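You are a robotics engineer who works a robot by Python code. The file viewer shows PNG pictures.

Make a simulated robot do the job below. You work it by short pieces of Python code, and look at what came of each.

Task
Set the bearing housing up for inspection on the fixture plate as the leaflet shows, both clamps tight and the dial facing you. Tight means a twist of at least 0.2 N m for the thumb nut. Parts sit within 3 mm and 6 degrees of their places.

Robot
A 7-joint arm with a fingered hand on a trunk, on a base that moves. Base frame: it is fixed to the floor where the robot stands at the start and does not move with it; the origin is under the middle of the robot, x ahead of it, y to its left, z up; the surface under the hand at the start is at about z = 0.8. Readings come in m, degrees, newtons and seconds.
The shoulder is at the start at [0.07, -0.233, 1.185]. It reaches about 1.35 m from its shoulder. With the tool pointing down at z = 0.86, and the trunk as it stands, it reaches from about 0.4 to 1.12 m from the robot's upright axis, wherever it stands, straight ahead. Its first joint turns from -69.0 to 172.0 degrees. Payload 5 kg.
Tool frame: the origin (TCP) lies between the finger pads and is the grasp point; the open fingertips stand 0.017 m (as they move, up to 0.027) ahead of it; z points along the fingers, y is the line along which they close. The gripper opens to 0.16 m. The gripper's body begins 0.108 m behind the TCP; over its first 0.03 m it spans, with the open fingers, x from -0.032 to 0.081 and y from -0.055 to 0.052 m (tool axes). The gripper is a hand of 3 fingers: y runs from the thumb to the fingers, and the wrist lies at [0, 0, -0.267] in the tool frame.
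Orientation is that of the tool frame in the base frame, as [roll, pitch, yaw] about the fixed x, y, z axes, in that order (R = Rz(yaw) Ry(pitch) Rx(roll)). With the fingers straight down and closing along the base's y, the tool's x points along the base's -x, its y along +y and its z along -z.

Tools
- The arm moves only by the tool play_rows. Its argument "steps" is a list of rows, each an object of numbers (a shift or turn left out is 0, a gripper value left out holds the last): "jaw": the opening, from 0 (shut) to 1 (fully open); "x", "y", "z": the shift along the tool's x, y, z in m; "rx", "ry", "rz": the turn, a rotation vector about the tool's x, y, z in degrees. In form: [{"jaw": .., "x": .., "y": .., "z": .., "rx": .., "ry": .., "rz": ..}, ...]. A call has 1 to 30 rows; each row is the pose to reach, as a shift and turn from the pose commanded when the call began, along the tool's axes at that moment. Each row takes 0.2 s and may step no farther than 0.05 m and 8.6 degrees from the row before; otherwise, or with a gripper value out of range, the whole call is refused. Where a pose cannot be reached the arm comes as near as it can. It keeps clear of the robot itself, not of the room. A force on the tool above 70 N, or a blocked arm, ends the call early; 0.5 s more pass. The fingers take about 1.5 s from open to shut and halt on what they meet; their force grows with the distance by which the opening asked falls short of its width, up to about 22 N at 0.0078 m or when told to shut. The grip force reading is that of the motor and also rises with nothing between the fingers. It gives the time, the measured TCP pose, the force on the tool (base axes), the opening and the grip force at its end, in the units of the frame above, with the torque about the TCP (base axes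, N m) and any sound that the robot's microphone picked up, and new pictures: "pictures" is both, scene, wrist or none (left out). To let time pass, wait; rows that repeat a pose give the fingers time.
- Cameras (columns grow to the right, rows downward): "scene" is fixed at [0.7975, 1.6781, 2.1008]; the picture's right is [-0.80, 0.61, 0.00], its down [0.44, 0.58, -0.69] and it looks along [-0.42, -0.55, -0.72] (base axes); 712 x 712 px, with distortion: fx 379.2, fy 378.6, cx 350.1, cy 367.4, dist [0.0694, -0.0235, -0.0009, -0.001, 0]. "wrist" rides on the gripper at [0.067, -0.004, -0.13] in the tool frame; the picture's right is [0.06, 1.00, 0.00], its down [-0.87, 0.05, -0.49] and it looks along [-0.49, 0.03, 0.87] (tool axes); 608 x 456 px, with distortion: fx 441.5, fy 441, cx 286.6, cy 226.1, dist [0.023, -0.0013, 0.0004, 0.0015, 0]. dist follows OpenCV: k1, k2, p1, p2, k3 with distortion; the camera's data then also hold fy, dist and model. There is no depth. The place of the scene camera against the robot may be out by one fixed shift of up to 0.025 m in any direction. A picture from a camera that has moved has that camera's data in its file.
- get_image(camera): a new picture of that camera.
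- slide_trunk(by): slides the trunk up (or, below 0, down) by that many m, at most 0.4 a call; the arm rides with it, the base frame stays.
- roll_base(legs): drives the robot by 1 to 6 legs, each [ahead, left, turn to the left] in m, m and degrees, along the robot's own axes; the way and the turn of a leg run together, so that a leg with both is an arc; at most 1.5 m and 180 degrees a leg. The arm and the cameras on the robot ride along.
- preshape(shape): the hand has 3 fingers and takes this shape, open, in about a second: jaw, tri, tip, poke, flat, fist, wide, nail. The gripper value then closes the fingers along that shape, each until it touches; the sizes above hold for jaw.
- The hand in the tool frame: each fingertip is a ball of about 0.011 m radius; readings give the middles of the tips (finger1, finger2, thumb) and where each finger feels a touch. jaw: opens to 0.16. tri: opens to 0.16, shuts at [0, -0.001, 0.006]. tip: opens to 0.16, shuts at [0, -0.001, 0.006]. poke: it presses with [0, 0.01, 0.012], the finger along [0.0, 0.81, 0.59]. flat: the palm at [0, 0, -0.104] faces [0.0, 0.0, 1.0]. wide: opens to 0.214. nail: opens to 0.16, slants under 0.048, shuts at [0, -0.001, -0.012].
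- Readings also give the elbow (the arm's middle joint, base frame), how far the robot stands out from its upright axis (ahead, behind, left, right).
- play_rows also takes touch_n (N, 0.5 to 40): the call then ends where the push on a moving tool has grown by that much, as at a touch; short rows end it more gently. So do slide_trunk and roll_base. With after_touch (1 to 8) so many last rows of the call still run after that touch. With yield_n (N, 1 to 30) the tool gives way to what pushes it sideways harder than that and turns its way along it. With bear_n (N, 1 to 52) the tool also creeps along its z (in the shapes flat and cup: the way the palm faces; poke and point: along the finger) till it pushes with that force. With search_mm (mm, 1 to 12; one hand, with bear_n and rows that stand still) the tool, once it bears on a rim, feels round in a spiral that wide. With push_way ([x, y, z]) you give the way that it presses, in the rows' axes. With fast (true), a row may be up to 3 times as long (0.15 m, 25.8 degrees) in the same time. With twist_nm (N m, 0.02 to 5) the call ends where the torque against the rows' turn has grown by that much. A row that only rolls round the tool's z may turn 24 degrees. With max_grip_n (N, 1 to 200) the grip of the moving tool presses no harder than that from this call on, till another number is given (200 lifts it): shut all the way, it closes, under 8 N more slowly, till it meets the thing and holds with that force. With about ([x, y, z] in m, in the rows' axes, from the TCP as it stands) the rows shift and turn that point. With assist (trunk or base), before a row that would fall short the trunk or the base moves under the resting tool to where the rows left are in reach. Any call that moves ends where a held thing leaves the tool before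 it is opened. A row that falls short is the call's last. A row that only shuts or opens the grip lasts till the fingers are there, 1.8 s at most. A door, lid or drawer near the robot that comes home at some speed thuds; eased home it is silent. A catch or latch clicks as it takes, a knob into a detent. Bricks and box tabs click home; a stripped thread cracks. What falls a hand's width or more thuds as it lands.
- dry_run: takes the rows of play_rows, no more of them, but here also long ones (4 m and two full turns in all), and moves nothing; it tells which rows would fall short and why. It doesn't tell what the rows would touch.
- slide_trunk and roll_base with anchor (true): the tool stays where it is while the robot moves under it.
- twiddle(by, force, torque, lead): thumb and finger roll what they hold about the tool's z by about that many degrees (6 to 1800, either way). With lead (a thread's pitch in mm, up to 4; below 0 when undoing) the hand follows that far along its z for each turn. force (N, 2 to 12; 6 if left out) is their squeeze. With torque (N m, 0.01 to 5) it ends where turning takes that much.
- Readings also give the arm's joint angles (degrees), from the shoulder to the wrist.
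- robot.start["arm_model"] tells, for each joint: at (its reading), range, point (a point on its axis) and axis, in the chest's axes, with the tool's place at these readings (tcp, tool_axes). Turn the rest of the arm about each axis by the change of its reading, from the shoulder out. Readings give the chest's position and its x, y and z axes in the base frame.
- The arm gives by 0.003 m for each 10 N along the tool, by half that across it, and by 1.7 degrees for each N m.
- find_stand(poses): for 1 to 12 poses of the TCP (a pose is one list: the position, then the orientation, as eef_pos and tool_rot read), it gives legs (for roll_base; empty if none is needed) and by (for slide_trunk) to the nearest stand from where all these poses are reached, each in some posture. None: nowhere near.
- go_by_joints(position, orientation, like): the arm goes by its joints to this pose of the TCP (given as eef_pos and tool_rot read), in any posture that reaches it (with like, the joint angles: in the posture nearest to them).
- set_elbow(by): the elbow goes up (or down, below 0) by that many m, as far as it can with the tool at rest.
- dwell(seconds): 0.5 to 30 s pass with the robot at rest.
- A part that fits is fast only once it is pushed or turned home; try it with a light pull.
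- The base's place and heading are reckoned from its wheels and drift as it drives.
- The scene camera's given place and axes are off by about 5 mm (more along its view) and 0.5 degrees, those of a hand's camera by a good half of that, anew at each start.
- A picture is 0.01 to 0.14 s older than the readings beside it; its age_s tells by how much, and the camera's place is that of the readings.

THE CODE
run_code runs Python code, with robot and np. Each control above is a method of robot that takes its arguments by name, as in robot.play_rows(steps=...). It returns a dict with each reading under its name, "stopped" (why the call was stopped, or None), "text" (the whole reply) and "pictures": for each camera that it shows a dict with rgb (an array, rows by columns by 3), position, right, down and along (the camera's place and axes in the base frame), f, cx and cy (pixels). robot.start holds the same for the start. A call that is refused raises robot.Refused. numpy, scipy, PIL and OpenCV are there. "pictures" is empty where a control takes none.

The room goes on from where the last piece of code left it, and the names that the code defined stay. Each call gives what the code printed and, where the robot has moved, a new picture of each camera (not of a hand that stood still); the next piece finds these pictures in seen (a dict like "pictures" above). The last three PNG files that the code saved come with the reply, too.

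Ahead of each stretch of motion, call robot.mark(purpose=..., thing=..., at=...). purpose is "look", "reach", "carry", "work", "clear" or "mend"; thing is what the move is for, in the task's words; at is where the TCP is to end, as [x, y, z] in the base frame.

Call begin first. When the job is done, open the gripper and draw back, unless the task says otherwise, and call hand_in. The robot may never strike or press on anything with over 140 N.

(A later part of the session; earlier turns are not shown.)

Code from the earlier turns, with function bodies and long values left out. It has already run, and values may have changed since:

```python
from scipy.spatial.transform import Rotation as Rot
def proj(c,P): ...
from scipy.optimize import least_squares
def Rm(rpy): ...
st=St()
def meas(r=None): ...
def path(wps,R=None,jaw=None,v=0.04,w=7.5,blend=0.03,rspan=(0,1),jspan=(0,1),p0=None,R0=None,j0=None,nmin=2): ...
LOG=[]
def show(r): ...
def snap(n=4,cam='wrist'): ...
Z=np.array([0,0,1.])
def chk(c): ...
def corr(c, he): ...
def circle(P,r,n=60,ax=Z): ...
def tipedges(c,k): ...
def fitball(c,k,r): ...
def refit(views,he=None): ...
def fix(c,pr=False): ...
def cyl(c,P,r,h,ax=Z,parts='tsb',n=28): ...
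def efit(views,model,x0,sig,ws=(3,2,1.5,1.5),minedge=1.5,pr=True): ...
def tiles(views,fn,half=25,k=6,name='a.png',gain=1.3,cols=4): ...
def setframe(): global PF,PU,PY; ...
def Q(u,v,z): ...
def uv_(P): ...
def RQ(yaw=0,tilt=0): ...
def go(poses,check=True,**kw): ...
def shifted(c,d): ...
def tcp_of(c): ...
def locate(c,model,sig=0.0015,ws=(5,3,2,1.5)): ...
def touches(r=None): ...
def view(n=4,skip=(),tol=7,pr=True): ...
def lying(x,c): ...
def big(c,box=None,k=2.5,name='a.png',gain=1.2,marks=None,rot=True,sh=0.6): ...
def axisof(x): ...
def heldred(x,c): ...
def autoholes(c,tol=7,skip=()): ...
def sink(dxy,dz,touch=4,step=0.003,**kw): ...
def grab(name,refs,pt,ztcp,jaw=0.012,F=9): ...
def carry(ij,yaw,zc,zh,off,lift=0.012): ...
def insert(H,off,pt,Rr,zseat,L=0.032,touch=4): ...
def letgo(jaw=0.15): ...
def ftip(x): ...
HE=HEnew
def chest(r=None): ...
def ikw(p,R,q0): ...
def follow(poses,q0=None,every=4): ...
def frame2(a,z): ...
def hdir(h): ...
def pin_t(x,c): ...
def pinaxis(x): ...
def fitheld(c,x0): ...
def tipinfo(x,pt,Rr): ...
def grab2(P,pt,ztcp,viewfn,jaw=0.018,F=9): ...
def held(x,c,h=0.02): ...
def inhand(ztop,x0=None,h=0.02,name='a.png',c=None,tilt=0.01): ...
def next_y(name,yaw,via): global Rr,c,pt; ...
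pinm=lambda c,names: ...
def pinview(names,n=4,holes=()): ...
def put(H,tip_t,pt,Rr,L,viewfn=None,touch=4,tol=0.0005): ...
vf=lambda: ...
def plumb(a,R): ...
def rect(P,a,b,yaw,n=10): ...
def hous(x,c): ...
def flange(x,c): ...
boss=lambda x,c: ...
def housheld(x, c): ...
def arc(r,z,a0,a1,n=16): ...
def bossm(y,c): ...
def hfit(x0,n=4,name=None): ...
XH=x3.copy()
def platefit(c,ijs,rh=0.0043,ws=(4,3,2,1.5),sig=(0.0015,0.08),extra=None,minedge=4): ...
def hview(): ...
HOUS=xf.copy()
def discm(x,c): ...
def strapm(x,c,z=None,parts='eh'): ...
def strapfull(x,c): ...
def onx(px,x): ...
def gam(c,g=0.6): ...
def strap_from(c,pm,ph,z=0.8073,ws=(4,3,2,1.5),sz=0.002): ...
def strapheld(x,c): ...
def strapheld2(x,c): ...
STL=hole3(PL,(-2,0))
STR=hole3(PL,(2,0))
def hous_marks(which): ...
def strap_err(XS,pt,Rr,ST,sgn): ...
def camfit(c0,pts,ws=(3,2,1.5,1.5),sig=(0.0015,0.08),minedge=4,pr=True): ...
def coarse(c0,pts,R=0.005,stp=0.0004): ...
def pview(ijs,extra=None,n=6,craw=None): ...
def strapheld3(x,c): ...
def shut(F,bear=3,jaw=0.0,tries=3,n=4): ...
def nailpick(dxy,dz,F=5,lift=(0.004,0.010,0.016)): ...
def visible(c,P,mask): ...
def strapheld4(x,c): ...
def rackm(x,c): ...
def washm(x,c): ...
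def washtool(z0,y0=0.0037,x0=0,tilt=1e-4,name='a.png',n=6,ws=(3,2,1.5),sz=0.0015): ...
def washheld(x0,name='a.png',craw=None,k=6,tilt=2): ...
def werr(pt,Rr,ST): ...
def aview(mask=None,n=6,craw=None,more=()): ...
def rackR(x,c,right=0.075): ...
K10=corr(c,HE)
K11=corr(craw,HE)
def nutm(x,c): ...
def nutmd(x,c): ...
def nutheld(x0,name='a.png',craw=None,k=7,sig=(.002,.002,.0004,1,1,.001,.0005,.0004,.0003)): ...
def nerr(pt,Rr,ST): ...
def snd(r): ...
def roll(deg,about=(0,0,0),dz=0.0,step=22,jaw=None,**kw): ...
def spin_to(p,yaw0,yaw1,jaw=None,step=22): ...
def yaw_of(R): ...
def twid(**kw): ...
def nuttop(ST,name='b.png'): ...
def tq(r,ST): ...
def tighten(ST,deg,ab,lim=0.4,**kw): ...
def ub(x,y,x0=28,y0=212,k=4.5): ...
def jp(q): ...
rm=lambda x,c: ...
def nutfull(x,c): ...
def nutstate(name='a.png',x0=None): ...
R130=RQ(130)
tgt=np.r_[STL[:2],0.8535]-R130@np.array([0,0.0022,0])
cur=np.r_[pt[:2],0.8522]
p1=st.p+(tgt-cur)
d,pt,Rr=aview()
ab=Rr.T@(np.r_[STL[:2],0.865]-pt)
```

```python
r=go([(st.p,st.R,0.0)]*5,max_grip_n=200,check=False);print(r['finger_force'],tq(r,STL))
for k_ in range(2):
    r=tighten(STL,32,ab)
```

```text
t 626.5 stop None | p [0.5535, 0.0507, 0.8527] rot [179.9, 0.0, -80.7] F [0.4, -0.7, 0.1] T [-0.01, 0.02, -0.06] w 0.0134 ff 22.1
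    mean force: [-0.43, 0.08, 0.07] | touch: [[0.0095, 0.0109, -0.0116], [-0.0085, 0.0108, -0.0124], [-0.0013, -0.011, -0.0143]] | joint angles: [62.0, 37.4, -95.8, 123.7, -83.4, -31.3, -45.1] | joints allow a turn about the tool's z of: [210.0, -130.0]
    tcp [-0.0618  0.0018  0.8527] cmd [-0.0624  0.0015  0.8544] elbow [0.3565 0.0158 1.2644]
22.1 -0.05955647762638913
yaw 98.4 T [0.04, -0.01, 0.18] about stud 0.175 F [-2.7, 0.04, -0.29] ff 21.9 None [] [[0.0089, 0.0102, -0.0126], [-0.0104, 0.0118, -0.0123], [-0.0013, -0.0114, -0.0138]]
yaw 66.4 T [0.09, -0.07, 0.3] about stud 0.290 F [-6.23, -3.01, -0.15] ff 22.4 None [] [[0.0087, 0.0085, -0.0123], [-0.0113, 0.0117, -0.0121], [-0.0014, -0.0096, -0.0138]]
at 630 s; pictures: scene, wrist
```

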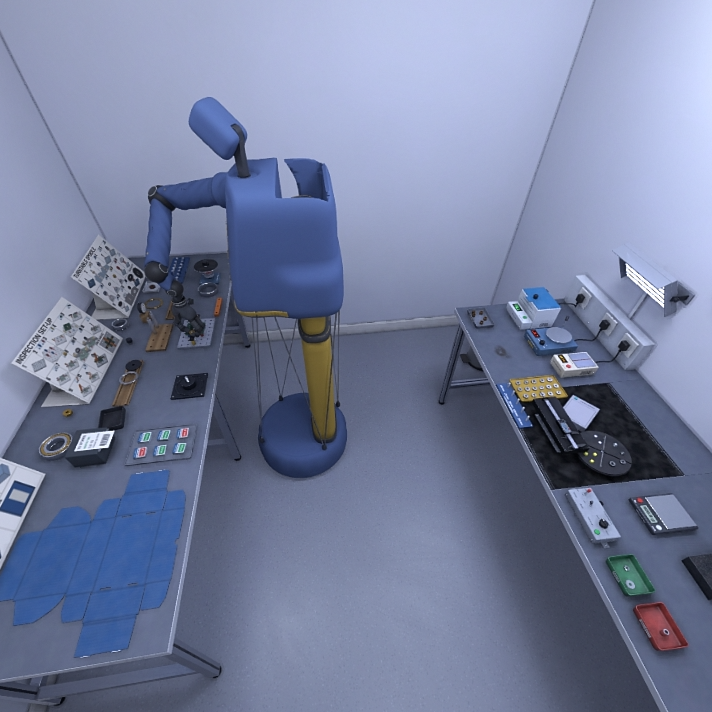

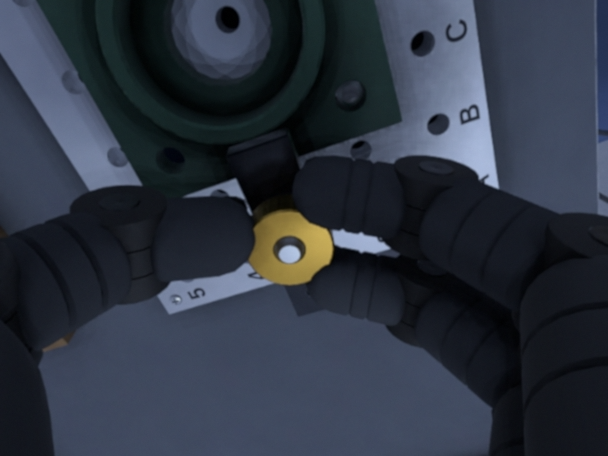

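```python
r=tighten(STL,16,ab)
g_=robot.get_image(camera='wrist');print([k for k in g_.keys()])
```

```text
yaw 50.4 T [0.12, -0.13, 0.21] about stud 0.182 F [-8.94, -3.5, -0.18] ff 21.7 None [] [[0.0081, 0.0078, -0.0134], [-0.0109, 0.0125, -0.0123], [-0.0008, -0.0101, -0.0138]]
['stopped', 'text', 'taken', 'pictures']
at 631 s; pictures: scene, wrist
```

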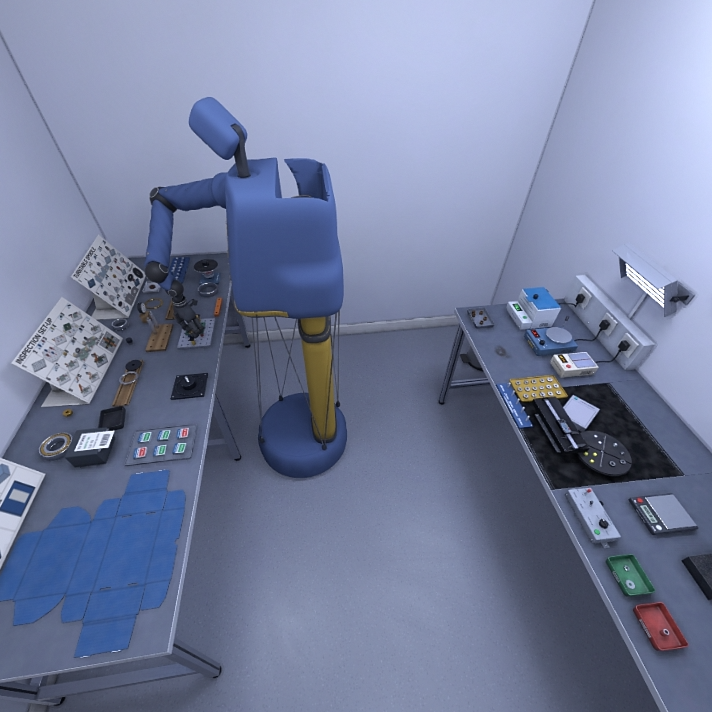

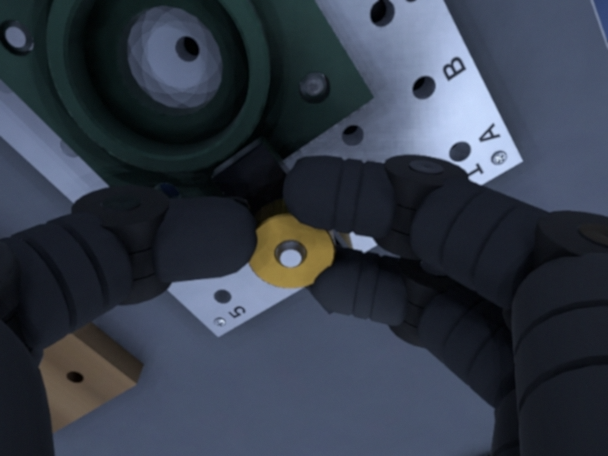

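```python
Ts=[]
for k_ in range(6):
    r=robot.dwell(seconds=0.5);Ts.append(tq(r,STL));print(r['wrist_torque'],r['mean force'],round(Ts[-1],3))
print(np.mean(Ts),np.std(Ts))
for r_ in LOG:
    if 462<r_.get('time',0)<470: print(r_['time'],r_['wrist_torque'],round(tq(r_,STR),3))
z_=[r_['wrist_torque'][2] for r_ in LOG if r_['finger_force']<0.5 and r_.get('time',0)>330];print('idle',np.mean(z_),np.std(z_),len(z_))
```

```text
[0.08, -0.15, 0.24] [-8.81, -3.45, -0.15] 0.213
[0.11, -0.1, 0.27] [-8.79, -3.38, 0.15] 0.243
[0.12, -0.12, 0.25] [-9.44, -3.18, 0.22] 0.22
[0.05, -0.11, 0.23] [-8.89, -3.76, 0.05] 0.203
[0.12, -0.11, 0.25] [-8.67, -3.09, -0.05] 0.223
[0.11, -0.06, 0.23] [-8.79, -3.1, 0.15] 0.202
0.2173393315593147 0.013815818568392662
462.3 [0.02, 0.01, -0.01] -0.011
464.2 [0.01, 0.03, -0.02] -0.017
465.1 [0.08, 0.02, 0.16] 0.149
466.0 [0.07, 0.01, 0.25] 0.239
466.9 [0.1, -0.05, 0.26] 0.253
467.8 [0.12, -0.03, 0.26] 0.262
469.3 [0.12, -0.21, 0.33] 0.292
idle -0.005909090909090908 0.02269543224149078 22
at 634 s; pictures: scene, wrist
```

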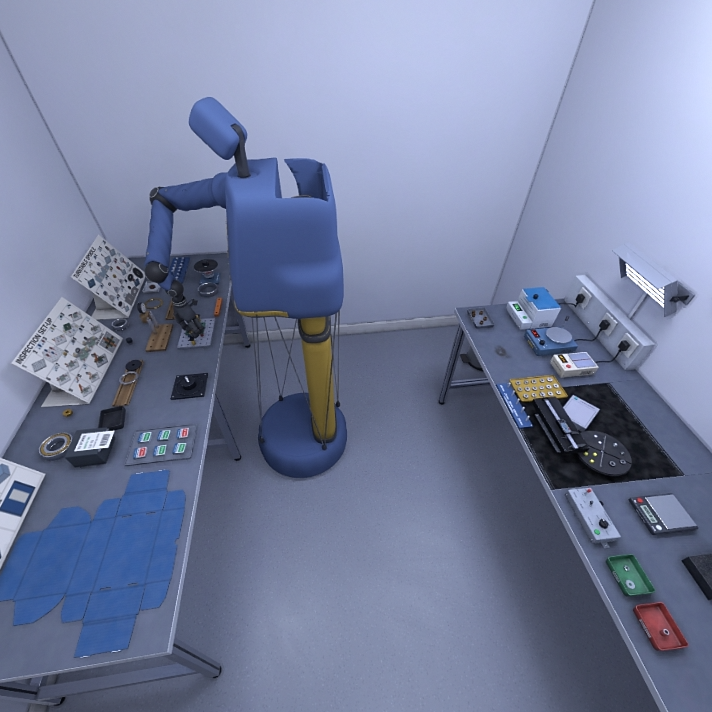

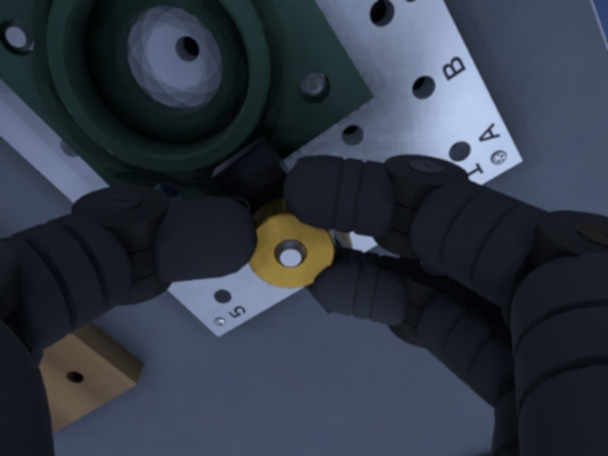

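```python
rows=[dict(x=0.001,y=-0.0025,rz=0),dict(x=0.0015,y=-0.005,rz=2),dict(x=0.0015,y=-0.005,rz=8),dict(x=0.0015,y=-0.005,rz=14),dict(x=0.0015,y=-0.005,rz=20),dict(x=0.0015,y=-0.005,rz=20),dict(x=0.0015,y=-0.005,rz=20)]
r=robot.play_rows(steps=rows,about=[-0.002,0.003,0.0],twist_nm=0.3);st.r=r;LOG.append(r);st.p,st.R=meas(r);show(r)
Ts=[tq(r,STL)]
for k_ in range(4):
    r=robot.dwell(seconds=0.5);Ts.append(tq(r,STL));print(r['wrist_torque'],r['mean force'],round(Ts[-1],3))
print(np.mean(Ts),st.R.T@np.array(r['mean force']),uv_(st.p)-uv_(STL))
```

```text
t 635.4 stop None | p [0.5454, 0.0458, 0.8538] rot [179.8, 0.2, 180.0] F [-13.7, 6.1, -0.2] T [0.01, -0.29, 0.26] w 0.0109 ff 22.2
    mean force: [-13.16, 6.51, -0.08] | touch: [[0.008, 0.0061, -0.0127], [-0.0116, 0.0167, -0.0107], [-0.0023, -0.0076, -0.0148]] | joint angles: [74.6, 35.8, -112.9, 124.6, -69.7, -28.4, 54.9] | joints allow a turn about the tool's z of: [120.0, -230.0]
[0.01, -0.27, 0.26] [-13.27, 5.94, 0.11] 0.169
[-0.01, -0.29, 0.26] [-13.61, 6.11, 0.33] 0.167
[0.06, -0.23, 0.23] [-13.38, 6.09, 0.34] 0.138
[0.02, -0.25, 0.26] [-13.6, 5.99, -0.13] 0.168
0.16177690415259885 [13.6004  5.9897  0.1034] [ 0.0066 -0.0026  0.0415]
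at 637 s; pictures: scene, wrist
```

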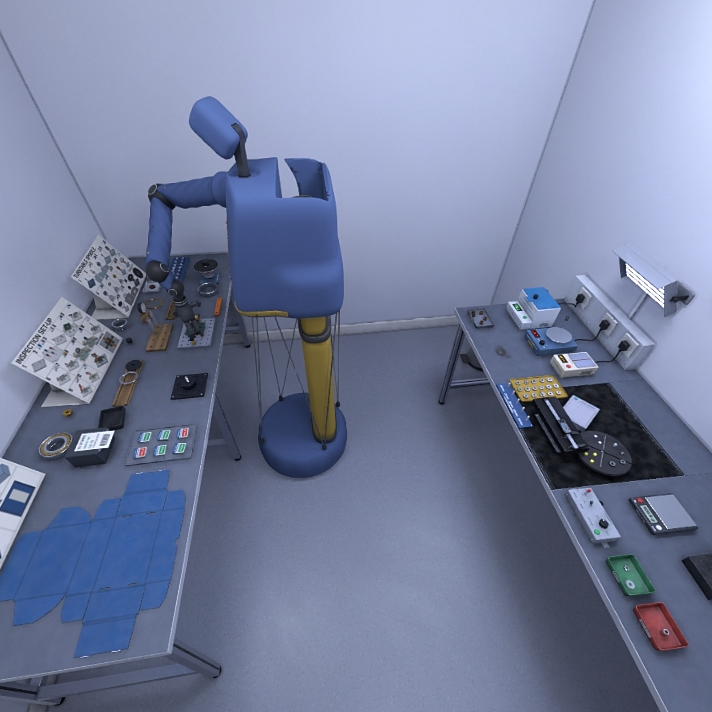

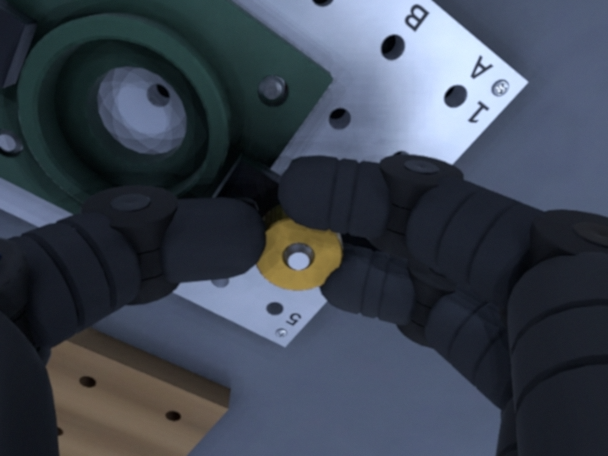

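```python
def tq2(r):
    P=np.array(r['touch'],float)[:,:2]
    c_=least_squares(lambda c:np.linalg.norm(P-c,axis=1)-0.0127,[0,0.002]).x
    Rr_=Rm(r['tool_rot']);F=np.array(r.get('mean force',r['ft_force']));dd=Rr_@np.r_[c_,0]
    return (np.array(r['wrist_torque'])-np.cross(dd,F))[2],c_,Rr_.T@F
for r_ in LOG:
    if (464<r_.get('time',0)<470 or r_.get('time',0)>626): print(r_['time'],tq2(r_))
robot.mark(purpose='work',thing='thumb nut',at=(np.r_[STL[:2],0.854]).tolist())
r=go([(st.p,st.R,0.19)],check=False,quiet=True)
d,pt,Rr=aview()
R115=RQ(115);tgt=np.r_[STL[:2],0.8535]-R115@np.array([0.0005,0.0015,0])
r=go(spin_to(st.p+(tgt-pt),yaw_of(st.R),115,jaw=0.19),check=False)
d,pt,Rr=aview();ab=Rr.T@(np.r_[STL[:2],0.865]-pt);print('stud in tool',ab)
```

```text
464.2 (np.float64(-0.01865003307531501), array([0.0008, 0.0017]), array([ 0.0192,  1.8224, -0.4668]))
465.1 (np.float64(0.15059420656727093), array([0.0006, 0.0025]), array([ 4.2471,  1.8768, -0.0374]))
466.0 (np.float64(0.23684742839984713), array([-0.0004,  0.0023]), array([ 5.7613, -0.8738, -0.9484]))
466.9 (np.float64(0.24772113128171064), array([-0.0011,  0.002 ]), array([ 7.2651, -1.9929, -0.0662]))
467.8 (np.float64(0.2575204650962527), array([-0.0016,  0.0013]), array([ 7.005 , -4.1508, -0.2345]))
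469.3 (np.float64(0.2759981772789607), array([-0.0031,  0.0029]), array([16.6144,  2.0418, -0.05  ]))
626.5 (np.float64(-0.05952631897601817), array([0.0005, 0.0017]), array([-0.1484,  0.4115, -0.0693]))
628.2 (np.float64(0.1744086903030612), array([-0.0014,  0.002 ]), array([0.9826, 2.516 , 0.2829]))
629.5 (np.float64(0.27767347161194983), array([-0.0025,  0.0028]), array([6.8139, 1.2027, 0.1402]))
630.6 (np.float64(0.18862941729256044), array([-0.0033,  0.0023]), array([ 9.5964, -0.2648,  0.2135]))
635.4 (np.float64(0.1583531059917955), array([-0.0049,  0.0053]), array([13.1602,  6.5098,  0.0568]))
4 marks
fit [-0.0005 -0.0013  0.0008  0.4611 -0.1197 -0.0252] med px 0.21 used [72]
tcp [-0.0537 -0.0027  0.8541] cmd [-0.0534 -0.0026  0.8538] meas [-0.0544 -0.0032  0.8559]
Traceback (most recent call last):
  File "code183", line 12, in <module>
    r=go(spin_to(st.p+(tgt-pt),yaw_of(st.R),115,jaw=0.19),check=False)
  File "code23", line 15, in go
    r=play(poses,**kw)
  File "code5", line 68, in play
    r=robot.play_rows(steps=mkrows(ch),**kw); st.r=r; LOG.append(r)
Refused: row 1 steps farther than a row can; nothing moved
at 640 s; pictures: scene, wrist
```

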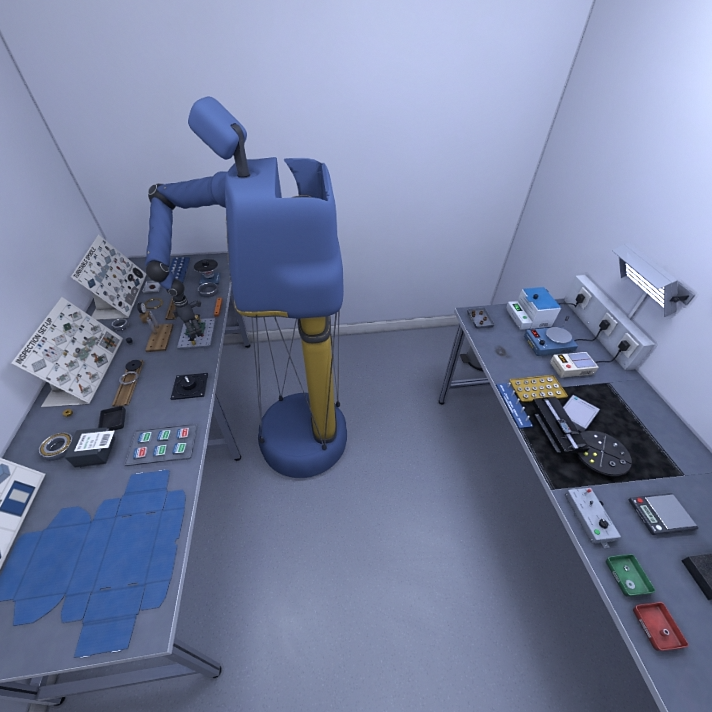

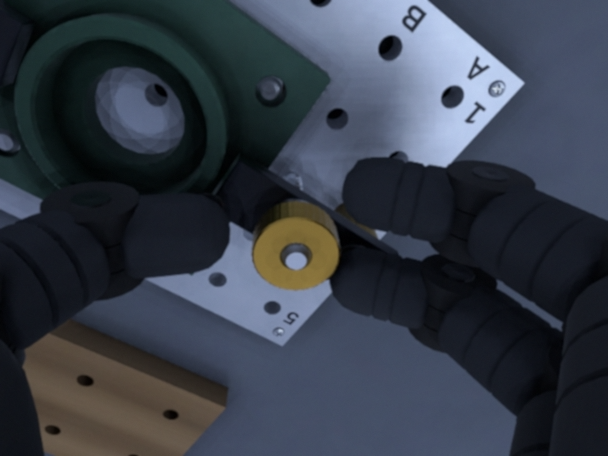

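```python
p1=st.p+(tgt-pt);y0=yaw_of(st.R)
ps=[(p1,RQ(y0+2),0.19)]+[(p1,RQ(y_),0.19) for y_ in np.linspace(y0+2,115,5)[1:]]
r=go(ps,check=False)
d,pt,Rr=aview();ab=Rr.T@(np.r_[STL[:2],0.865]-pt);print('stud in tool',ab)
```

```text
t 641.2 stop None | p [0.5576, 0.0483, 0.853] rot [179.8, -0.3, -95.8] F [-0.9, 0.3, -0.6] T [-0.05, 0.02, -0.01] w 0.0308 ff 0.1
    joint angles: [78.8, 32.7, -118.3, 123.6, -65.9, -26.5, -28.1] | joints allow a turn about the tool's z of: [200.0, -150.0]
    tcp [-0.0618  0.0066  0.853 ] cmd [-0.0608  0.0012  0.8532] elbow [0.3193 0.0835 1.3832]
5 marks
fit [-0.0005 -0.0009 -0.0007  0.3751 -0.3003  0.0477] med px 0.15 used [91]
tcp [-0.0609  0.0078  0.8528] cmd [-0.0608  0.0012  0.8532] meas [-0.0618  0.0066  0.853 ]
stud in tool [-0.0023  0.0076 -0.0121]
at 641 s; pictures: scene, wrist
```

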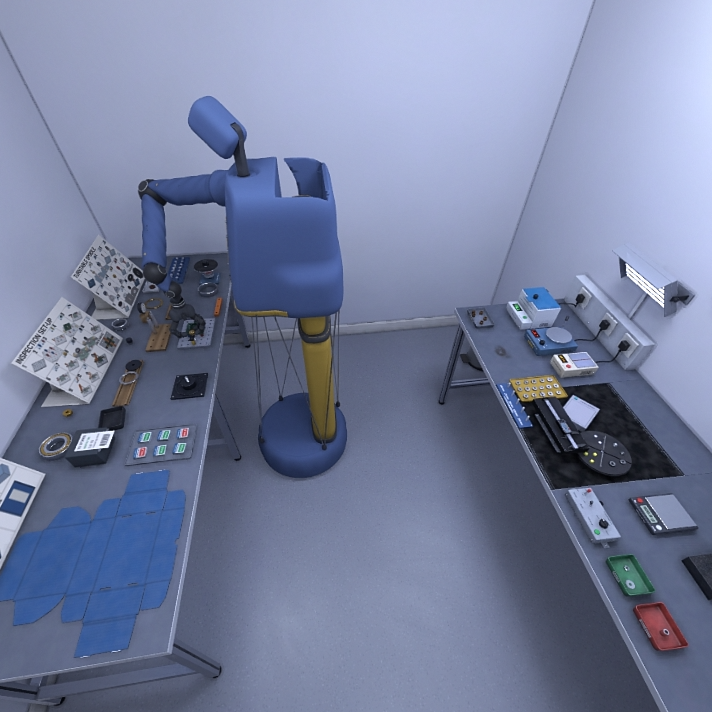

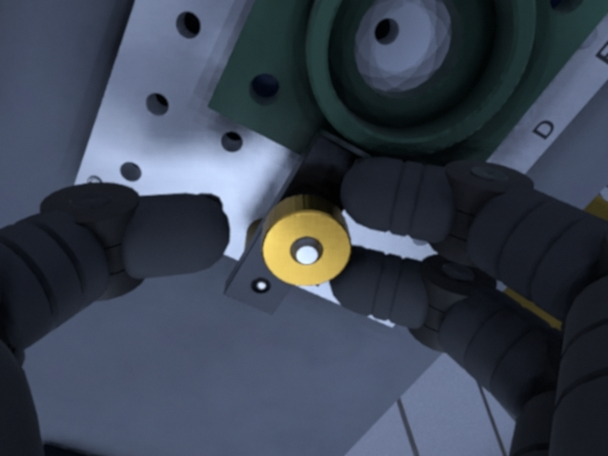

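```python
p1=st.p+st.R@np.r_[ab[:2]-[0.0005,0.0013],0]+Z*0.0004
r=go([(p1,st.R,0.19),(p1,st.R,0.16)]+[(p1,st.R,0.0)]*4,check=False,max_grip_n=200)
print(r['finger_force'],tq2(r))
def turn2(deg,dx=0,dy=0,ab=(0,0.0018),nread=3):
    n=int(np.ceil(deg/7))
    rows=[dict(x=dx*k/n,y=dy*k/n,rz=deg*k/n) for k in range(1,n+1)];rows+=[rows[-1]]*2
    r=robot.play_rows(steps=rows,about=[ab[0],ab[1],0.0],twist_nm=0.45);st.r=r;LOG.append(r);st.p,st.R=meas(r)
    o=[tq2(r)]+[tq2(robot.dwell(seconds=0.5)) for k in range(nread)]
    print('yaw %.0f'%yaw_of(st.R),r['stopped'],snd(r),'T',np.round([a[0] for a in o],3),'mean %.3f'%np.mean([a[0] for a in o]),'c',o[-1][1],'F',o[-1][2],r['touch'],r['gripper_width'])
if r['finger_force']>20: turn2(40,dx=-0.002,dy=0.001)
```

```text
t 643.2 stop None | p [0.5527, 0.0519, 0.8532] rot [179.8, -0.3, -95.9] F [-1.2, -1.0, -0.1] T [-0.01, -0.01, -0.01] w 0.0152 ff 15.5
    mean force: [-0.69, 0.11, 0.23] | touch: [[0.0081, 0.0113, -0.0122], [-0.0093, 0.0116, -0.0122], [0.001, -0.0109, -0.0144]] | joint angles: [78.6, 32.7, -118.3, 124.2, -66.1, -27.0, -27.3] | joints allow a turn about the tool's z of: [200.0, -150.0]
    tcp [-0.0624  0.0005  0.8532] cmd [-0.0608 -0.0057  0.8536] elbow [0.3179 0.0808 1.3808]
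15.5 (np.float64(-0.010427373732828165), array([-0.0007,  0.002 ]), array([-0.0373,  0.6985, -0.2278]))
at 643 s; pictures: scene, wrist
```

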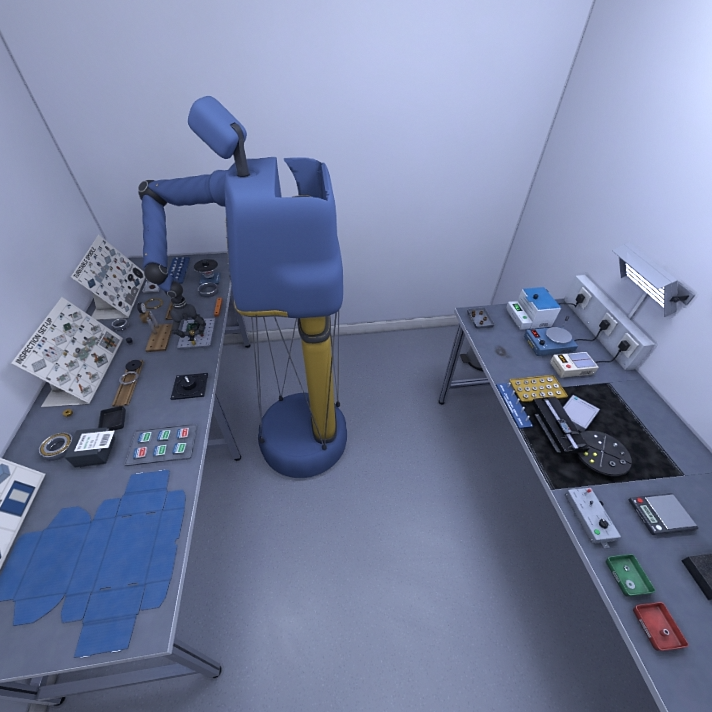

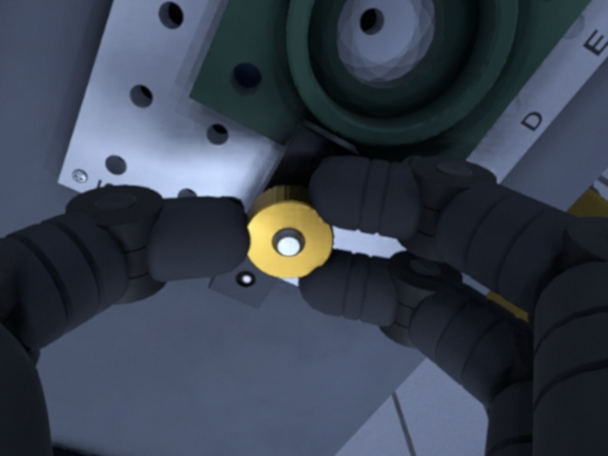

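```python
def turn2(deg,dx=0,dy=0,ab=(0,0.0018),nread=3):
    n=int(np.ceil(deg/7))
    rows=[dict(x=dx*k/n,y=dy*k/n,rz=deg*k/n,jaw=0.0) for k in range(1,n+1)];rows+=[rows[-1]]*2
    r=robot.play_rows(steps=rows,about=[ab[0],ab[1],0.0],twist_nm=0.45);st.r=r;LOG.append(r);st.p,st.R=meas(r)
    o=[tq2(r)]+[tq2(robot.dwell(seconds=0.5)) for k in range(nread)]
    print('yaw %.0f'%yaw_of(st.R),r['stopped'],snd(r),'T',np.round([a[0] for a in o],3),'mean %.3f'%np.mean([a[0] for a in o]),'c',o[-1][1],'F',o[-1][2],r['touch'],r['gripper_width'],r['finger_force'])
turn2(42,dx=-0.002,dy=0.001)
```

```text
yaw 73 None [] T [0.217 0.268 0.275 0.233] mean 0.248 c [-0.0017  0.0012] F [ 5.4795 -5.6551 -0.2503] [[0.0095, 0.0092, -0.0131], [-0.0106, 0.0112, -0.0124], [0.0004, -0.0111, -0.0134]] 0.0131 21.3
at 647 s; pictures: scene, wrist
```

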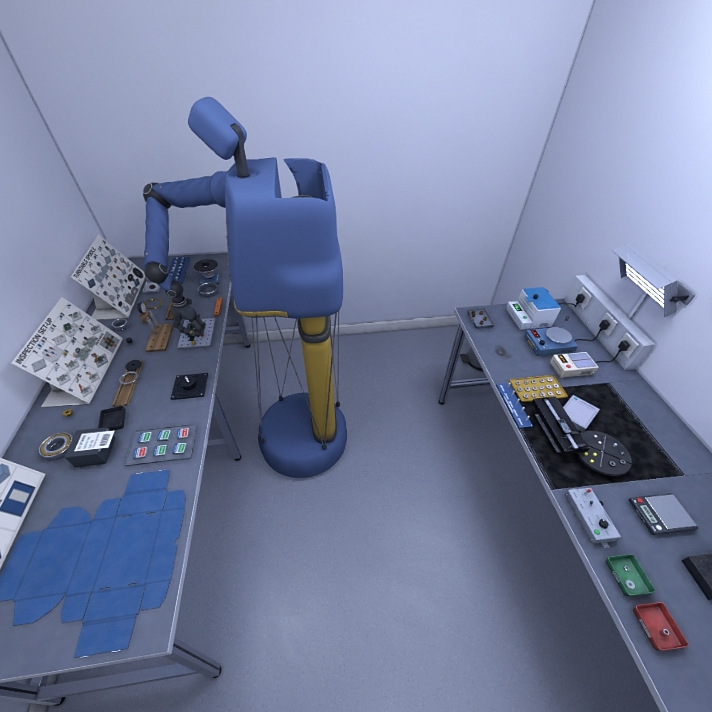

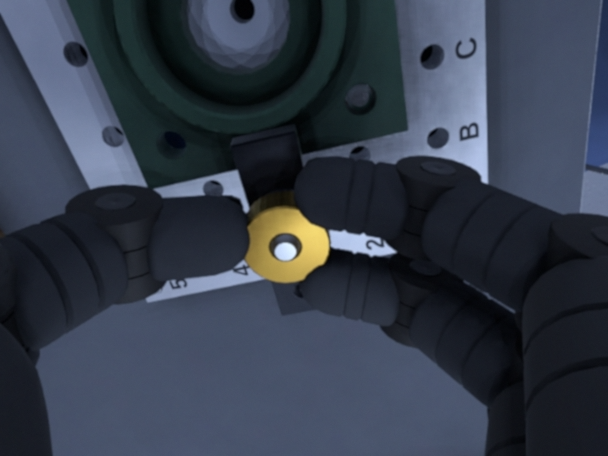

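```python
turn2(14,dx=-0.002,dy=0.0,ab=(-0.0015,0.0012))
# plan the bearing meanwhile
px_=proj(K11,Q(0.404,0.192,0.81));print(px_,proj(K10,Q(0.404,0.192,0.81)))
big(gam(K11),None,1.6,'a.png',1.1,marks=[Q(0.404,0.192,0.8115)])
big(gam(K10),None,1.6,'b.png',1.1,marks=[Q(0.404,0.192,0.8115)])
```

```text
yaw 59 None [] T [0.22  0.228 0.259 0.222] mean 0.232 c [-0.0019  0.0004] F [ 9.0219 -8.6728 -0.2836] [[0.0091, 0.0088, -0.0136], [-0.009, 0.0108, -0.0132], [-0.0002, -0.0118, -0.0132]] 0.0131 21.9
[606.1133 144.9928] [429.475  108.2028]
at 650 s; pictures: scene, wrist, a.png, b.png
```

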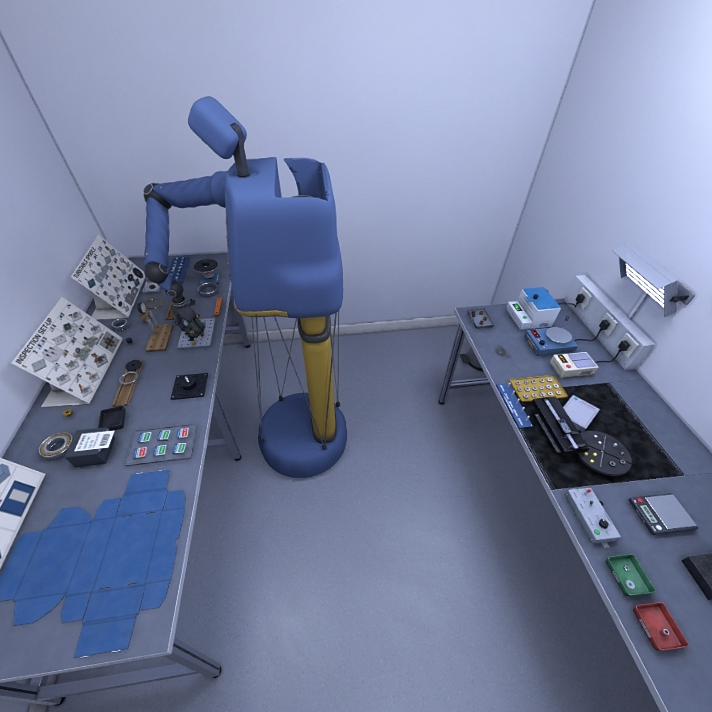

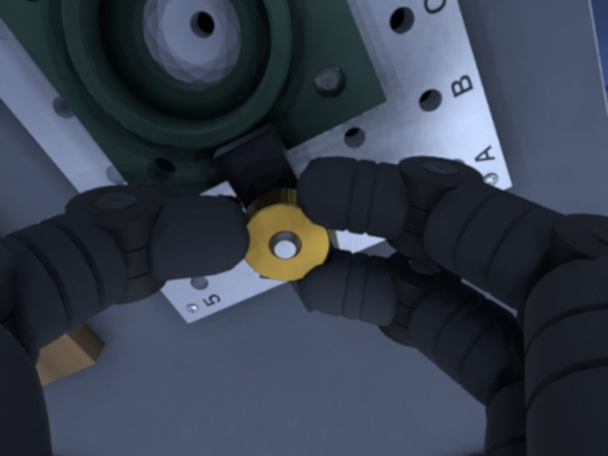

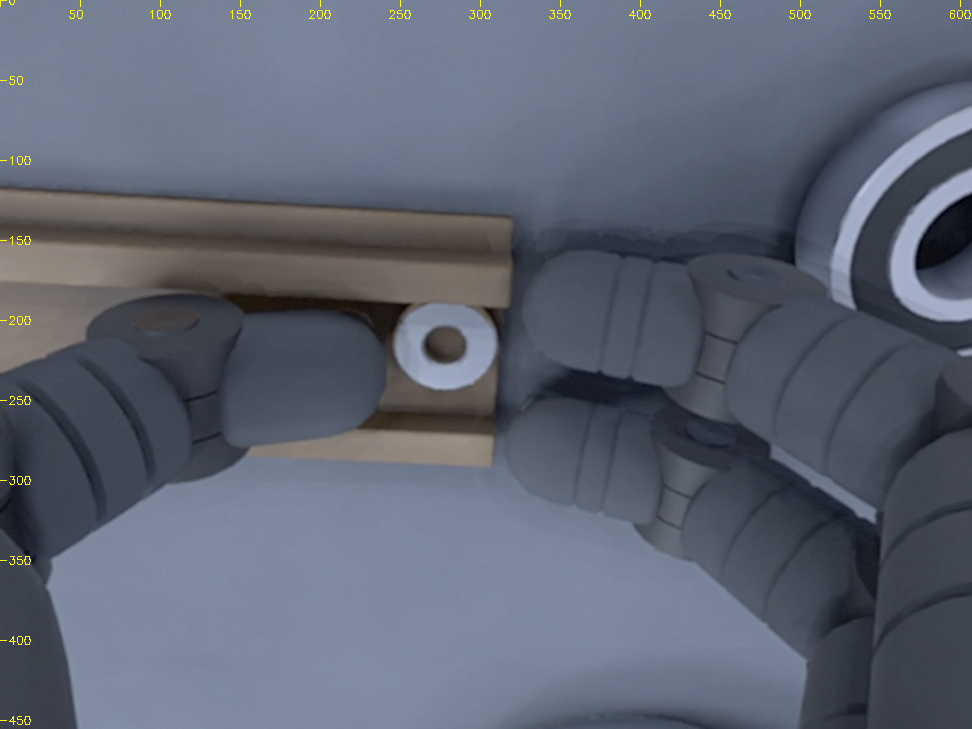

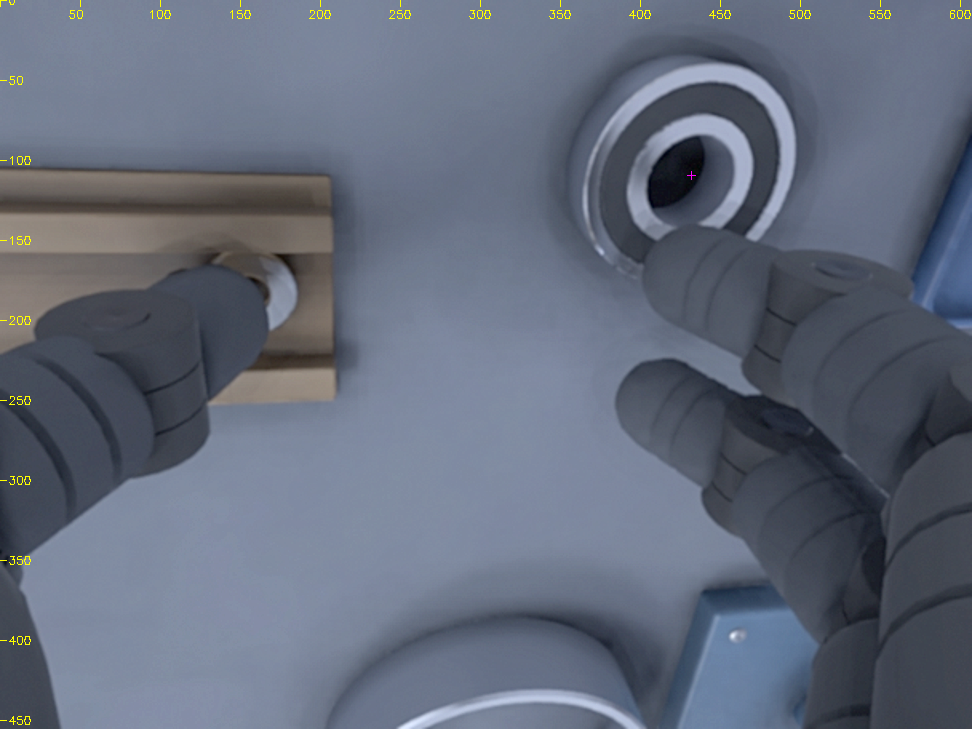

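```python
for r_ in LOG:
    t=r_.get('time',0)
    if r_.get('shape')=='jaw' and t>60:
        print(t,uv_(np.array(r_['eef_pos'])),r_['gripper_width'],r_['finger_force'],r_.get('mean force',r_['ft_force']),r_['fingertips'],r_.get('touch'))
print(XH,HOUS)
```

```text
182.6 [-0.2215  0.0463  0.8344] 0.0682 0.1 [-0.8, -1.0, -1.0] [[0.015, 0.0453, 0.0061], [-0.0151, 0.0449, 0.0058], [-0.0005, -0.0457, 0.0049]] None
184.8 [-0.2207  0.0481  0.8292] 0.0578 0.1 [-0.6, 0.5, 1.0] [[0.0152, 0.039, 0.006], [-0.0144, 0.0405, 0.0056], [-0.0001, -0.0403, 0.0047]] [[0.016, 0.0385, 0.0187], None, None]
185.9 [-0.2192  0.0479  0.8274] 0.0588 0.0 [-0.36, -0.13, 3.99] [[0.0149, 0.0405, 0.0053], [-0.0144, 0.0405, 0.0056], [-0.0001, -0.0403, 0.0047]] [[0.0158, 0.0392, 0.018], [-0.0153, 0.0393, 0.0187], None]
187.1 [-0.2194  0.0482  0.8276] 0.0513 15.8 [-1.17, -0.15, 2.44] [[0.0142, 0.0358, 0.0063], [-0.0152, 0.037, 0.0063], [-0.0003, -0.0353, 0.0049]] [[0.0128, 0.0299, 0.009], [-0.0114, 0.0306, 0.0091], [-0.0001, -0.0361, 0.0155]]
188.2 [-0.2186  0.0461  0.836 ] 0.0388 15.8 [-1.9, 0.5, 1.6] [[0.0153, 0.0302, 0.0054], [-0.0151, 0.0305, 0.0068], [-0.0003, -0.0258, 0.0039]] [[0.0091, 0.0282, 0.0172], [-0.0089, 0.0274, 0.0175], [-0.0009, -0.0278, 0.0165]]
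189.5 [-0.2181  0.0473  0.8377] 0.0398 0.1 [-2.35, 0.23, 7.9] [[0.0153, 0.0302, 0.0054], [-0.0151, 0.0305, 0.0068], [0.0007, -0.0342, 0.0063]] [[0.0128, 0.0266, 0.0162], [-0.0125, 0.0281, 0.0163], [-0.0006, -0.0268, 0.0148]]
190.3 [-0.2192  0.0469  0.8357] 0.0371 22.3 [-2.67, 0.47, 6.82] [[0.0154, 0.0293, 0.0066], [-0.015, 0.0287, 0.0055], [0.0001, -0.026, 0.0025]] [[0.0099, 0.0272, 0.0171], [-0.0103, 0.0275, 0.0167], [-0.0012, -0.0282, 0.0152]]
192.0 [-0.218   0.0465  0.8409] 0.0356 22.2 [0.17, -0.1, -5.49] [[0.0147, 0.0262, 0.0057], [-0.0148, 0.0282, 0.0061], [0.0006, -0.0272, 0.0037]] [[0.009, 0.0261, 0.0184], [-0.0087, 0.0254, 0.0189], [-0.0006, -0.0306, 0.017]]
200.8 [0.0028 0.0007 0.8845] 0.0352 21.9 [-0.5, -0.6, -5.7] [[0.0147, 0.0262, 0.0057], [-0.0148, 0.0282, 0.0061], [-0.0004, -0.0282, 0.0042]] [[0.0092, 0.0266, 0.0176], [-0.0091, 0.026, 0.0181], [-0.0008, -0.0309, 0.017]]
201.6 [ 0.0008 -0.0003  0.8827] 0.0352 21.6 [-0.5, 0.2, -5.5] [[0.0147, 0.0262, 0.0057], [-0.0148, 0.0282, 0.0061], [0.0004, -0.0267, 0.0039]] [[0.0095, 0.0262, 0.0179], [-0.0084, 0.0267, 0.0173], [-0.0013, -0.0312, 0.017]]
204.0 [-0.002  -0.0024  0.8717] 0.0356 21.6 [0.2, 0.2, -4.4] [[0.0147, 0.0262, 0.0057], [-0.0148, 0.0282, 0.0061], [0.0004, -0.0267, 0.0039]] [[0.0087, 0.0256, 0.018], [-0.0089, 0.0259, 0.0178], [-0.0017, -0.0299, 0.0171]]
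204.9 [-0.0021 -0.0025  0.8714] 0.0355 21.8 [0.25, -1.48, 3.41] [[0.0147, 0.0262, 0.0057], [-0.0148, 0.0282, 0.0061], [0.0004, -0.0267, 0.0039]] [[0.0081, 0.0264, 0.0184], [-0.0091, 0.0261, 0.0186], [-0.0011, -0.0297, 0.0171]]
207.2 [ 0.0012 -0.0051  0.939 ] 0.079 0.1 [-0.5, -0.2, 0.0] [[0.0153, 0.0506, 0.0056], [-0.0155, 0.0494, 0.0057], [0.0003, -0.0519, 0.0053]] None
[-0.0012 -0.0013  0.0286  0.85    0.29   -0.13  ] [-0.0014 -0.0005 -0.0283  0.8415]
at 650 s; pictures: none, as the robot has not moved
```

```python
robot.mark(purpose='clear',thing='thumb nut',at=Q(-0.06,0,0.90).tolist())
r=go([(st.p,st.R,0.24)],check=False,quiet=True)
st.p,st.R=meas()
st.thing='bearing';BR=Q(0.404,0.192,0.8115)
robot.mark(purpose='reach',thing='bearing',at=(BR+Z*0.016).tolist())
ps=path([np.r_[st.p[:2],0.925],Q(0.36,0.175,0.93),Q(0.404,0.192,0.885)],RQ(90),blend=0.05,rspan=(0.12,0.8))
follow(ps)
r=go(ps)
r=robot.preshape(shape='tip');st.r=r;st.jaw=1.0;LOG.append(r)
K15=corr(snap(6),HE)
brm=lambda x,c:cyl(c,Q(x[0],x[1],x[2]),x[3],x[4],parts='tb',n=48)+[circle(Q(x[0],x[1],x[2]),r_,40) for r_ in x[5:8]]
big(gam(K15),None,1.8,'a.png',1.1,marks=brm([0.404,0.192,0.8125,0.0235,0.014,0.010,0.0135,0.020],K15))
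```

```text
0 [  77.   35. -114.  125.  -69.  -26.   26.] err 0.0 [0.342  0.0676 1.3716]
4 [  84.   48. -113.  126.  -69.  -19.    7.] err 0.0 [0.4416 0.0051 1.4353]
8 [  87.   60. -114.  117.  -66.  -13.  -26.] err 0.0 [ 0.5206 -0.0834  1.4618]
12 [  89.   66. -116.  103.  -64.   -6.  -56.] err 0.0 [ 0.5508 -0.1309  1.4745]
15 [  86.   65. -117.   92.  -60.   -2.  -65.] err 0.0 [ 0.5465 -0.1246  1.4604]
t 656.5 stop None | p [0.4726, -0.44, 0.8927] rot [-179.6, -0.6, -121.8] F [0.3, -0.2, -0.7] T [-0.02, 0.01, -0.02] w 0.0383 ff 0.1
    joint angles: [87.2, 66.8, -116.0, 95.5, -61.7, -4.8, -61.8] | joints allow a turn about the tool's z of: [240.0, -110.0]
    tcp [0.4018 0.1819 0.8927] cmd [0.404 0.192 0.885] elbow [ 0.5544 -0.1353  1.4619]
at 658 s; pictures: scene, wrist, a.png
```

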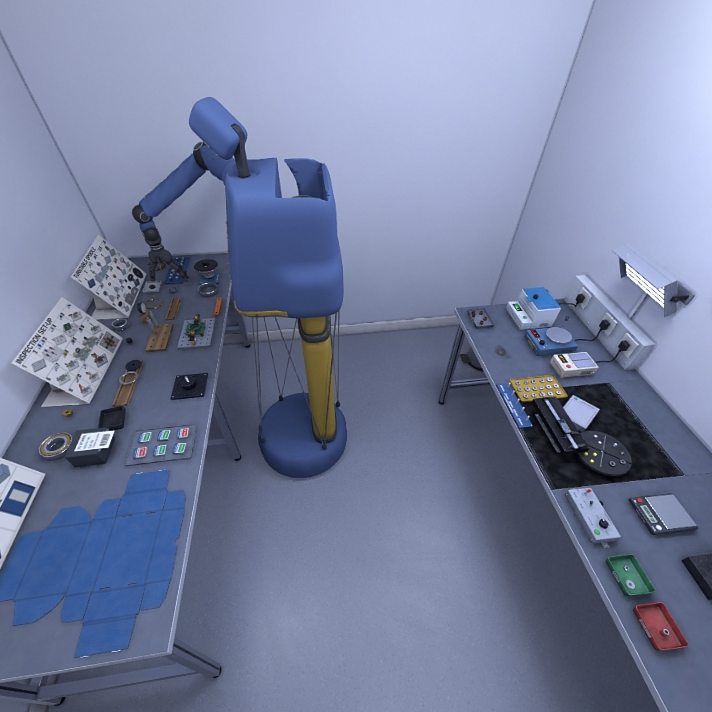

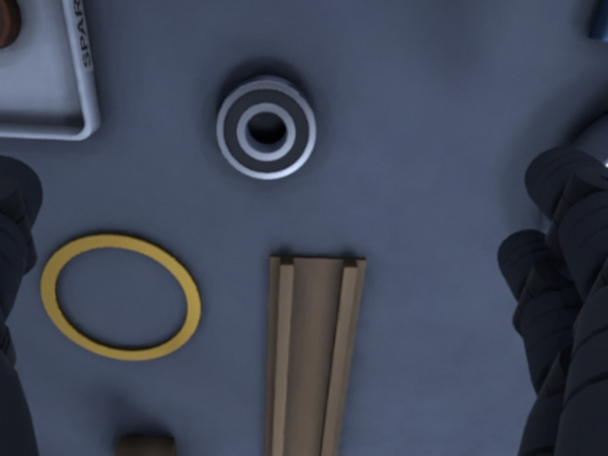

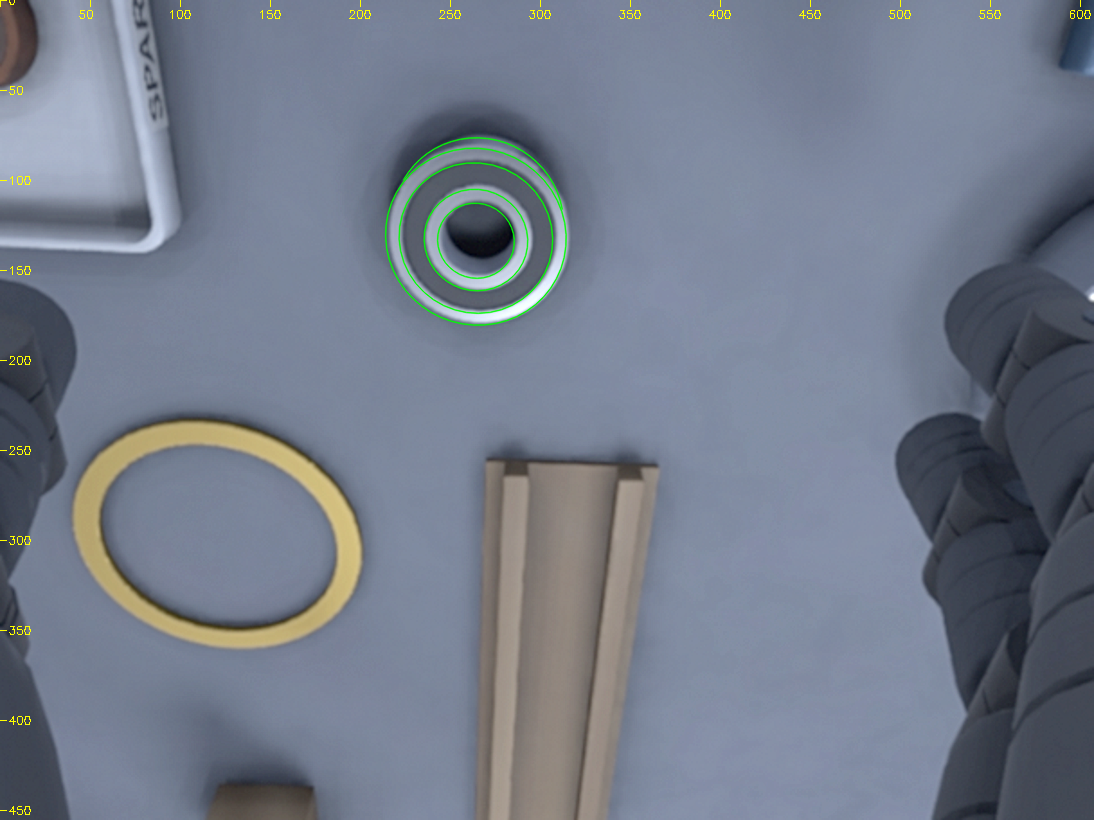

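```python
XB=efit([gam(K15)],brm,[0.4045,0.1912,0.8125,0.0235,0.014,0.010,0.0135,0.020],[.002,.002,.001,.0002,.0005,.0005,.0005,.0005],ws=(3,2,1.5))
pt,Rr=tcp_of(K15);print(uv_(pt),Rot.from_matrix(Rr@RQ(90).T).as_rotvec(degrees=True))
st.p,st.R=pt.copy(),Rr.copy()
R90=RQ(90);tgt=Q(XB[0],XB[1],0.8385)-R90@np.array([0,-0.0003,0])
r=go(path([tgt],R90,jaw=0.19,v=0.012,jspan=(0,0.8))+[(tgt,R90,0.19)])
K16=corr(snap(6),HE);pt,Rr=tcp_of(K16)
brm2=lambda x,c:[arc(x[3],x[2],a0,a1,14)@np.c_[Rr[:,0],Rr[:,1],Z].T+Q(x[0],x[1],0) for a0,a1 in[(-60,15),(160,240)]]+[circle(Q(x[0],x[1],x[2]),r_,40) for r_ in x[5:7]]
XB2=efit([gam(K16)],brm2,XB,[.002,.002,.002,.00005,.0005,.0001,.0001,.0005],ws=(6,4,3,2,1.5))
big(gam(K16),(150,70,430,300),4,'a.png',1.1,marks=brm2(XB2,K16));print('bearing in tool',Rr.T@(Q(*XB2[:3])-pt),r['fingertips'])
```

```text
fit [0.4046 0.1912 0.8124 0.0235 0.0134 0.0098 0.0139 0.0201] med px 0.11 used [188]
[0.4017 0.1827 0.8912] [-0.7332  0.0829 -1.0689]
t 659.6 stop None | p [0.4777, -0.446, 0.8414] rot [-179.8, 0.0, -120.6] F [-0.5, -1.2, -0.9] T [-0.01, -0.03, 0.03] w 0.0475 ff 0.1
    joint angles: [83.2, 64.2, -117.2, 90.7, -56.5, -3.9, -64.6] | joints allow a turn about the tool's z of: [240.0, -110.0]
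    tcp [0.4044 0.1893 0.8414] cmd [0.4046 0.1909 0.8385] elbow [ 0.5411 -0.1178  1.446 ]
fit [0.4043 0.1926 0.8147 0.0235 0.0134 0.0099 0.0138 0.0201] med px 0.12 used [108]
bearing in tool [-0.0013 -0.0015  0.0274] [[0.0147, 0.0287, 0.0059], [-0.0152, 0.0293, 0.0072], [-0.0005, -0.0405, 0.005]]
at 660 s; pictures: scene, wrist, a.png
```

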